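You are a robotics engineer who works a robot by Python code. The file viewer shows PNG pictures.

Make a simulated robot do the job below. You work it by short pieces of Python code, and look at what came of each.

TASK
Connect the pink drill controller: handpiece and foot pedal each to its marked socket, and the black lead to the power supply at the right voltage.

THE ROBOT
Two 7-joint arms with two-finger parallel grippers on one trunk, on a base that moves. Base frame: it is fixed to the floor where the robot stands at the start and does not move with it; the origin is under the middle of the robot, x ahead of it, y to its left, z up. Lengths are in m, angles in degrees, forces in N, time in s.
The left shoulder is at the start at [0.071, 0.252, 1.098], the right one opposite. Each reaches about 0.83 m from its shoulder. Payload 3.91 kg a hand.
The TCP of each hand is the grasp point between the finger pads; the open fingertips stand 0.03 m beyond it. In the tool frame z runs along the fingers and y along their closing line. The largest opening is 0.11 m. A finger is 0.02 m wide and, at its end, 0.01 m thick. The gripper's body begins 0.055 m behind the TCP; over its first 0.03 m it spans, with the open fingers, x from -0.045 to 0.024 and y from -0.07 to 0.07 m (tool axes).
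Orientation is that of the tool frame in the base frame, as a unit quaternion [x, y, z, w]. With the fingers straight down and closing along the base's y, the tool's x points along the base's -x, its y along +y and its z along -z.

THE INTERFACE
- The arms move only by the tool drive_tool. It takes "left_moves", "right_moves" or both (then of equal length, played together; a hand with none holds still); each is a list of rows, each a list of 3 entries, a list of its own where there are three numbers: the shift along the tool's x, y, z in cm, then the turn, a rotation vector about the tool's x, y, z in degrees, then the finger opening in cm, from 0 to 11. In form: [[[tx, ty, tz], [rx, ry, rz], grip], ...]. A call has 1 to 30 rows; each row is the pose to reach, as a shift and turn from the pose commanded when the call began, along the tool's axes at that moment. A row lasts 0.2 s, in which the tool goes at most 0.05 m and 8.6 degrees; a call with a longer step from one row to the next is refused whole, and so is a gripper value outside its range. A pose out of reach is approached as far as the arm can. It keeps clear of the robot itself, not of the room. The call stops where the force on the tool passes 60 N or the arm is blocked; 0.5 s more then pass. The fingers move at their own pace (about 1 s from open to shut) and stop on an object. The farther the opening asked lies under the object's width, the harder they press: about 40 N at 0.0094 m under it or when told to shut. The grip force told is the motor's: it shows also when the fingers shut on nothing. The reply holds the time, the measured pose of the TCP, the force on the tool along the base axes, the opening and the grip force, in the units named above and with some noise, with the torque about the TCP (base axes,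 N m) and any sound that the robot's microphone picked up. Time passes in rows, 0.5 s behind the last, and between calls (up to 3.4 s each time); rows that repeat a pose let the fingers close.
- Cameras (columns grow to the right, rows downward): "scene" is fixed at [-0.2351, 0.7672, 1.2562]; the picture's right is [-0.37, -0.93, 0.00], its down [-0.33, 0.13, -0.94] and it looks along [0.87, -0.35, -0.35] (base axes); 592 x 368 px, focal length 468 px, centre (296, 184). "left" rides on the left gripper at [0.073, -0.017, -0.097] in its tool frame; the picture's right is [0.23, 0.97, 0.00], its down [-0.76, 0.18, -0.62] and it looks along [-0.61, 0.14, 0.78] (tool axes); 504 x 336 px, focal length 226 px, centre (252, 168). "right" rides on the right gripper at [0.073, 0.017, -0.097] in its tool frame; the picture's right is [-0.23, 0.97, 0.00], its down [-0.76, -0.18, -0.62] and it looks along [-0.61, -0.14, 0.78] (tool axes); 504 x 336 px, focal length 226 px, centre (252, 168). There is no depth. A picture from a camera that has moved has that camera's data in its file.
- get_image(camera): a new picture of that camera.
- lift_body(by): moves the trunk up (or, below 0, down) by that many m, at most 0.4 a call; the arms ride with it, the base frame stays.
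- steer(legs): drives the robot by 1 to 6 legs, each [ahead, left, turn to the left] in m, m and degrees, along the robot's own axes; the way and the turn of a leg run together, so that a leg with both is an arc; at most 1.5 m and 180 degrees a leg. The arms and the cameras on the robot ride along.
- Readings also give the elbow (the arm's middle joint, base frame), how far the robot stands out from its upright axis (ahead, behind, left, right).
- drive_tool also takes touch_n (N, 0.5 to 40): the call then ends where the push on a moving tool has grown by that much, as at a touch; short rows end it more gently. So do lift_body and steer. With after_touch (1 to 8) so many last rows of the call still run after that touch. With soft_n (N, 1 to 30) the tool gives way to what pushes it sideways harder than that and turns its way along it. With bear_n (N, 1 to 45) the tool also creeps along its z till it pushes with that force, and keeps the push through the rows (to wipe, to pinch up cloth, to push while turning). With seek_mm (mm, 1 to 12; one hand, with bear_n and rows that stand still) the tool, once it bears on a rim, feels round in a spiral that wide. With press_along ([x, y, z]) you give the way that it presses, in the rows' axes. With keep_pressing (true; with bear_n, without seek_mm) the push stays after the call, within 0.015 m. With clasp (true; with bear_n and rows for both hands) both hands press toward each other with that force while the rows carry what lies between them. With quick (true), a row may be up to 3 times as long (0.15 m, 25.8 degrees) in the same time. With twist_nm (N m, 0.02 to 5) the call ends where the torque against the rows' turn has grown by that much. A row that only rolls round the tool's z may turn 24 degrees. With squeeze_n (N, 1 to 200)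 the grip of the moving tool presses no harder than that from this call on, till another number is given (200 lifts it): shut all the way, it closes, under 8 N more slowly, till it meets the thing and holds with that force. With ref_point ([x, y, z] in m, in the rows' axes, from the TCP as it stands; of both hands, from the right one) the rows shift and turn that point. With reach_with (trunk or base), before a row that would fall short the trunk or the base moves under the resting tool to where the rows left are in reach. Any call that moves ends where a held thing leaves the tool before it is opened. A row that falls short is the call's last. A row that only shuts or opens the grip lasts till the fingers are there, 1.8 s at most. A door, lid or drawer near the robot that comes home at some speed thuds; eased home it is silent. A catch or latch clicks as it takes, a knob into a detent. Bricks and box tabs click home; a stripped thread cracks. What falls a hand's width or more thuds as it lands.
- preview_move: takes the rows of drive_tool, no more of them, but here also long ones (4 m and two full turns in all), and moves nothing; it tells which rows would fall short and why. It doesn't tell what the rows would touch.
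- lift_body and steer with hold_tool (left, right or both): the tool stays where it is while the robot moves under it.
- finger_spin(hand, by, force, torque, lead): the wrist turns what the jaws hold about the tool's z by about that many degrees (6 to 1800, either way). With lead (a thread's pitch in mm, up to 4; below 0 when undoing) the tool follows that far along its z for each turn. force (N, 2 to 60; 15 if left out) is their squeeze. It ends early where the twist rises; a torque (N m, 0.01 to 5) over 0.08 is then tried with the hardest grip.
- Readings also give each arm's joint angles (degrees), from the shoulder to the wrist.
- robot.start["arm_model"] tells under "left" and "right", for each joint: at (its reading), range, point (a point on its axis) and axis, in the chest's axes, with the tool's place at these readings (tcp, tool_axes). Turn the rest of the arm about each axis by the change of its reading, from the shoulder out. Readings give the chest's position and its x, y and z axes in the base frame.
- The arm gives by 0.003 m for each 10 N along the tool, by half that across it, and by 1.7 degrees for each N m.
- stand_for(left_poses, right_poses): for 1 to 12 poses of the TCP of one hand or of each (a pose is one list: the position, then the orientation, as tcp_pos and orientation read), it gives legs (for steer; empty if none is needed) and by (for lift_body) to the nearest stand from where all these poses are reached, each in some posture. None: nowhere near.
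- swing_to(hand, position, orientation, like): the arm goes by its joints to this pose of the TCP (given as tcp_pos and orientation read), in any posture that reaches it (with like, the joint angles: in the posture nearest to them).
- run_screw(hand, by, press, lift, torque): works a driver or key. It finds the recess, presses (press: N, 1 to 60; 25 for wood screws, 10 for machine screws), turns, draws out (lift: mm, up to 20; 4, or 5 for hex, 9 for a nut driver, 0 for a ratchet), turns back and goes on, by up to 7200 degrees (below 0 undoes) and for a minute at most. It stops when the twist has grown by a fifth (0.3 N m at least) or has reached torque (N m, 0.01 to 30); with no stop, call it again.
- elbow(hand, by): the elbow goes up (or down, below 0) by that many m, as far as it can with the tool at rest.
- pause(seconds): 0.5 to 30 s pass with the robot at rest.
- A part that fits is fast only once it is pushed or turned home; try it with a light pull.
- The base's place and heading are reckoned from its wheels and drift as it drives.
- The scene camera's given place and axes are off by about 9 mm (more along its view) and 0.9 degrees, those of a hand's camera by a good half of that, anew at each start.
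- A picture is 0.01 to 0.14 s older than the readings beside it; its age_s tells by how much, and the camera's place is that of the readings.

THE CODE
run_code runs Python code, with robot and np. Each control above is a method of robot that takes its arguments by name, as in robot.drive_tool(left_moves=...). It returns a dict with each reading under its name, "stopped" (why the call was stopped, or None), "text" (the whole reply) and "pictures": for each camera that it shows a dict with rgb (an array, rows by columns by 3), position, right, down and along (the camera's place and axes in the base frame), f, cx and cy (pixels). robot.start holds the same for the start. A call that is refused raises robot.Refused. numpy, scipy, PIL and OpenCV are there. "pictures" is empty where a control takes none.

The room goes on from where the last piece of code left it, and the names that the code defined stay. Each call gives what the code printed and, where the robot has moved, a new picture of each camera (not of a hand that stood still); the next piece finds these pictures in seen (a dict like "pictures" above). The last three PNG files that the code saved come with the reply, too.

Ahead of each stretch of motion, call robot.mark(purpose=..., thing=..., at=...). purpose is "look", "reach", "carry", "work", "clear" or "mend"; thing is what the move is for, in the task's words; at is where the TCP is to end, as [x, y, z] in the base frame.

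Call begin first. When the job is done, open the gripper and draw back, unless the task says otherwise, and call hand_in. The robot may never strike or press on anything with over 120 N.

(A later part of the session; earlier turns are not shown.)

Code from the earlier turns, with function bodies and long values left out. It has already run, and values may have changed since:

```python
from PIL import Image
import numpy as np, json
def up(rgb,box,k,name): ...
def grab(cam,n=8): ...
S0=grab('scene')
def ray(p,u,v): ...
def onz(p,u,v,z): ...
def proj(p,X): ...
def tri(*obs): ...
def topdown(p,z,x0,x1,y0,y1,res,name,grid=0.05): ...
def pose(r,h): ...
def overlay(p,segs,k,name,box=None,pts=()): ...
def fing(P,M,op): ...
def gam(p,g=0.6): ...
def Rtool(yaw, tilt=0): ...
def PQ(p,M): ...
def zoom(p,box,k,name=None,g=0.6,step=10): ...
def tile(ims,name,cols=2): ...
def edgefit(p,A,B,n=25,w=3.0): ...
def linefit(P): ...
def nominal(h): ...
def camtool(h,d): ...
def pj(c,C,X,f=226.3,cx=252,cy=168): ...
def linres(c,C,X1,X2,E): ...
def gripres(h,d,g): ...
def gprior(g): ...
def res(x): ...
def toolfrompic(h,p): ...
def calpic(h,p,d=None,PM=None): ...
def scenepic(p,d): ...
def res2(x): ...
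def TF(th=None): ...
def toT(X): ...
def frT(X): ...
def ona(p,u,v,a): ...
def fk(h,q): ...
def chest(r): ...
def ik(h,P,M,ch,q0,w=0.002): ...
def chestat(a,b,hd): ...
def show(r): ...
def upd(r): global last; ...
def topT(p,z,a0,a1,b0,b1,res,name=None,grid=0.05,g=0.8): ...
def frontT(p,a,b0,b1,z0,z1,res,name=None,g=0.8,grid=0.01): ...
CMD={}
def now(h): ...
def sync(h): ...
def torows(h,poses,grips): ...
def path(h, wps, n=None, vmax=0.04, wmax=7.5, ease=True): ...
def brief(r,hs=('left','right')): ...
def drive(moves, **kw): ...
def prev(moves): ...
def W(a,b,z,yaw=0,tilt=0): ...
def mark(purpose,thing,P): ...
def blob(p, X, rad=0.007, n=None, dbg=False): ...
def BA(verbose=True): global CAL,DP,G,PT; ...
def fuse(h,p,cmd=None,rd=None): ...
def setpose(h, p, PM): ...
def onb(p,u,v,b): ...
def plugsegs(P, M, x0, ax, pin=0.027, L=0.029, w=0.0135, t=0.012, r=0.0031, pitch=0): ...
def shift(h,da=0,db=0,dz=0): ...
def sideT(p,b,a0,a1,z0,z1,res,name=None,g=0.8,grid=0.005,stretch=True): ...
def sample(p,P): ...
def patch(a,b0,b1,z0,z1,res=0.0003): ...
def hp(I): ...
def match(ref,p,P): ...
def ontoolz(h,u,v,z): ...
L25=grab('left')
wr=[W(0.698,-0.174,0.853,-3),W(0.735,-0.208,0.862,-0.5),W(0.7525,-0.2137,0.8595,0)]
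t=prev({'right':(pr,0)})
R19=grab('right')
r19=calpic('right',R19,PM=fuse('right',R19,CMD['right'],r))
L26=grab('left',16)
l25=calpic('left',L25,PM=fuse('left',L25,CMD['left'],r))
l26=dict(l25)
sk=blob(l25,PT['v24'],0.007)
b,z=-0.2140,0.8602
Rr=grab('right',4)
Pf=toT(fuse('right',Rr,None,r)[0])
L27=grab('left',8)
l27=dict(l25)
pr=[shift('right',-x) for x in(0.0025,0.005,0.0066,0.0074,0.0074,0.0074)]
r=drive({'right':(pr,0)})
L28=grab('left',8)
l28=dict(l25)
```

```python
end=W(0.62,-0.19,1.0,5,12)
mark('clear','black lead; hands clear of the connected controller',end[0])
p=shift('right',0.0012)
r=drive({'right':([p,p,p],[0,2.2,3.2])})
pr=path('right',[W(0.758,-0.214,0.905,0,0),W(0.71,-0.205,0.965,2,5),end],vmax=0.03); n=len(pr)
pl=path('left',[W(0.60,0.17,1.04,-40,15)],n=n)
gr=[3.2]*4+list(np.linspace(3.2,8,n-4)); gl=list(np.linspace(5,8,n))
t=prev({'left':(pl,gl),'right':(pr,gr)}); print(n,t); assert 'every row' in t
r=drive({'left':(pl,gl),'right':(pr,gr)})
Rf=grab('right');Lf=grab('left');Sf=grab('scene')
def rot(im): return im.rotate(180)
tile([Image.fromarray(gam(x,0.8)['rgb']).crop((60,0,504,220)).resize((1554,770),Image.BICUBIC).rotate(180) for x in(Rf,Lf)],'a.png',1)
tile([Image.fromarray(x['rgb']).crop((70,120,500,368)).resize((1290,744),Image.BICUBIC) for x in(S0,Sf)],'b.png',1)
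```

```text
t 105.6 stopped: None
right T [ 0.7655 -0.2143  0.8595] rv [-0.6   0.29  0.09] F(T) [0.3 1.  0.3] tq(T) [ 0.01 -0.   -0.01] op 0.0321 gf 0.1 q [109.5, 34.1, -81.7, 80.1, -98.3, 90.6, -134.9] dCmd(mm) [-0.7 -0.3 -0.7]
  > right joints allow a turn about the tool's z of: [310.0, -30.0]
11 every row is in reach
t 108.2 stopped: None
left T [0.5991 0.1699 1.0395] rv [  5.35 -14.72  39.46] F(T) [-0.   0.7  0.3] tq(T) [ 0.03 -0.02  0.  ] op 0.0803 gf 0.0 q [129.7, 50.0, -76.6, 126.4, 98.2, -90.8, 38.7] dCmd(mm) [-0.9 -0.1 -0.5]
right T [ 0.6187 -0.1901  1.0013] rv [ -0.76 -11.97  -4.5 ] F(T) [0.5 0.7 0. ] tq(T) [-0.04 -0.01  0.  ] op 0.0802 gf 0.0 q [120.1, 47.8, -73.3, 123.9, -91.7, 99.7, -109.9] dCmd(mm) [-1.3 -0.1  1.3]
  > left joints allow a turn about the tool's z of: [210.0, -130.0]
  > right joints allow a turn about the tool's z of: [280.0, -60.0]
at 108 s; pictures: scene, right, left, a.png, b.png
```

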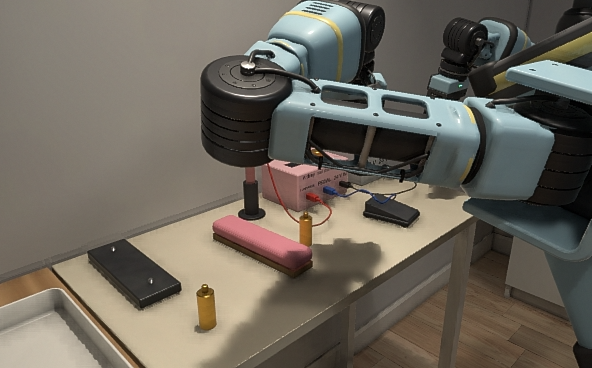

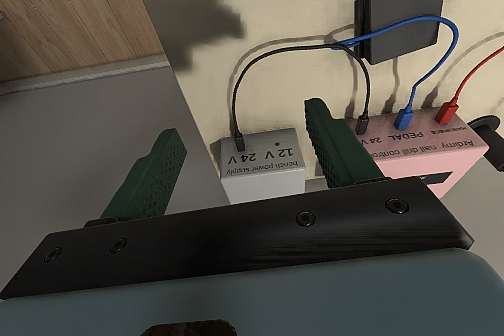

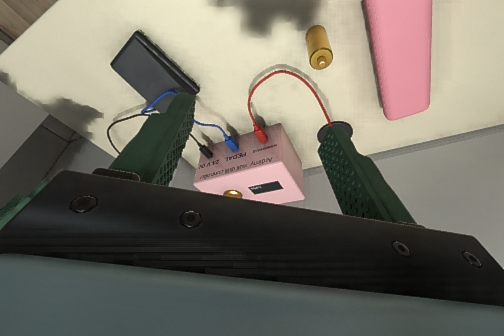

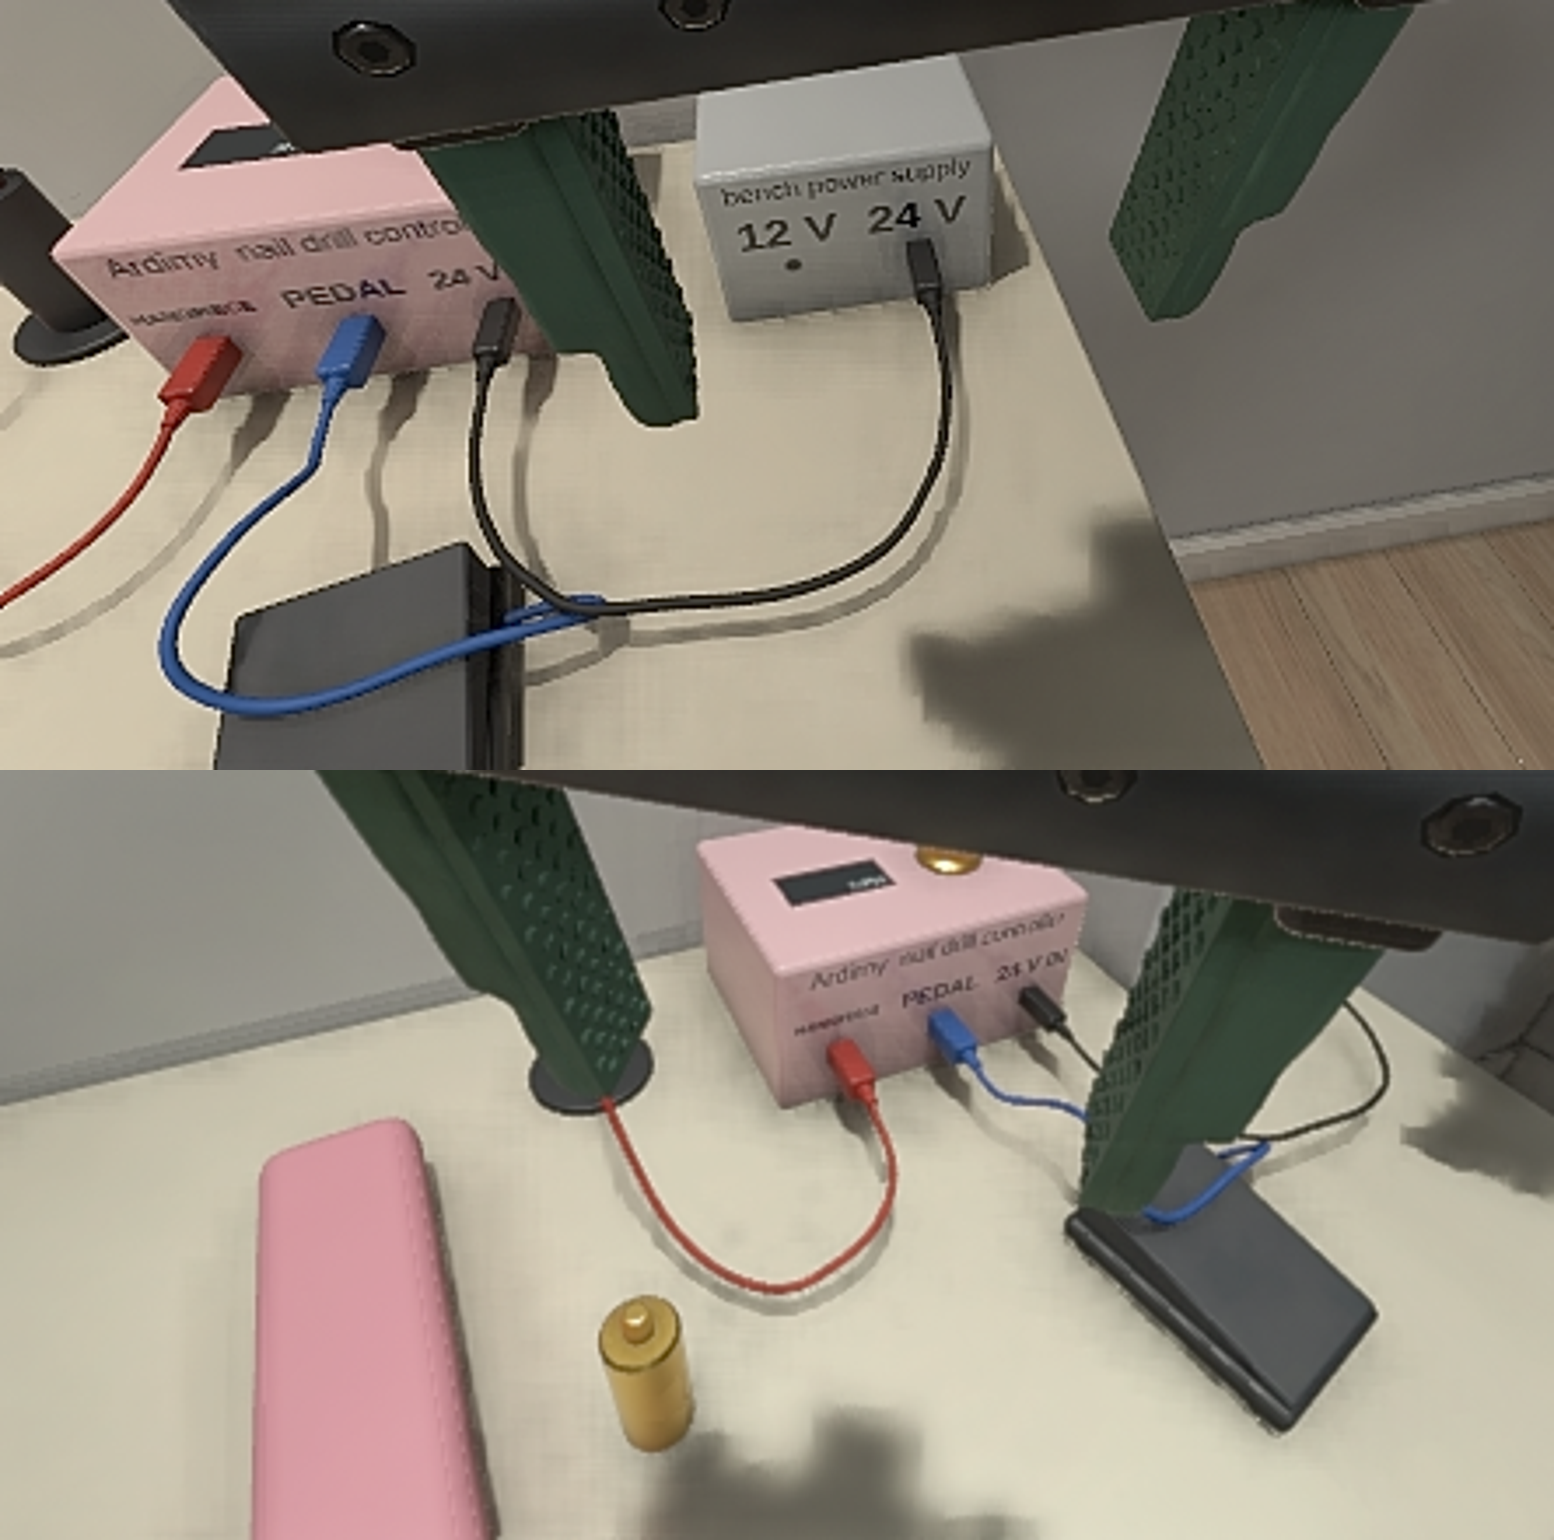

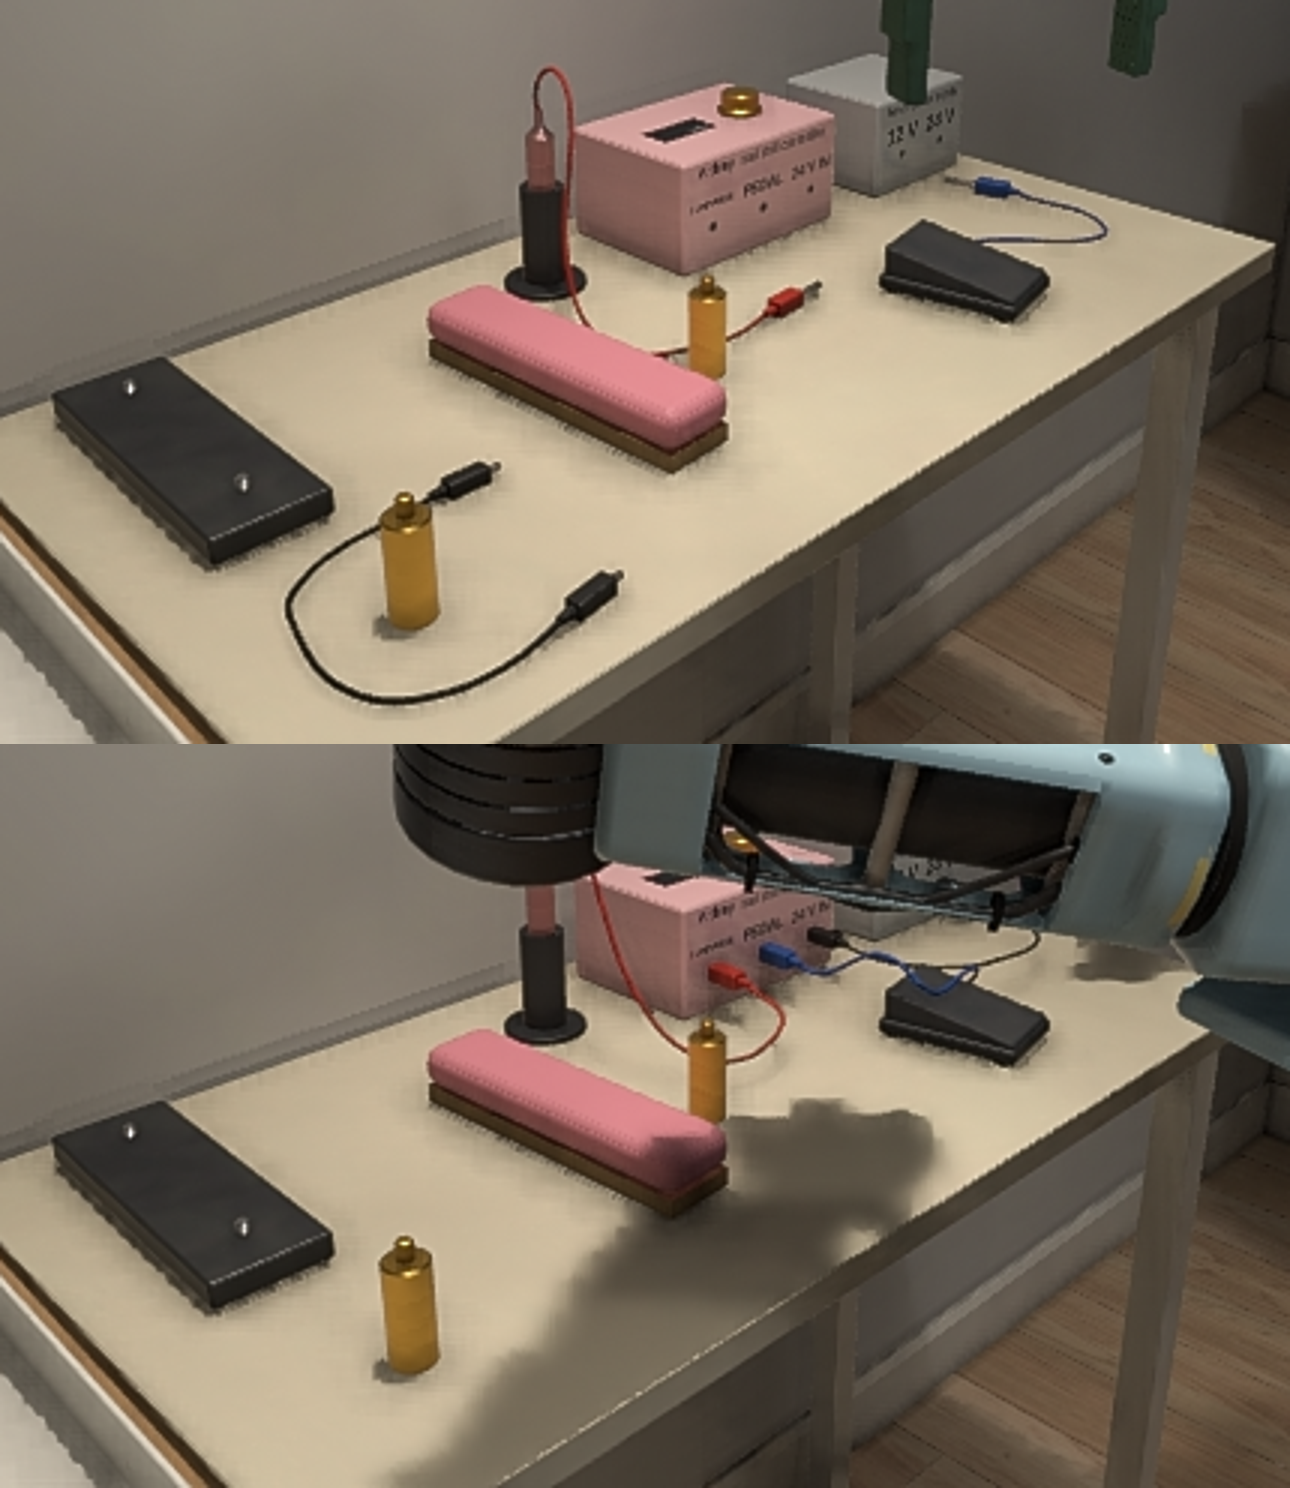

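Request:
hand_in()

```text
Handed in.
```

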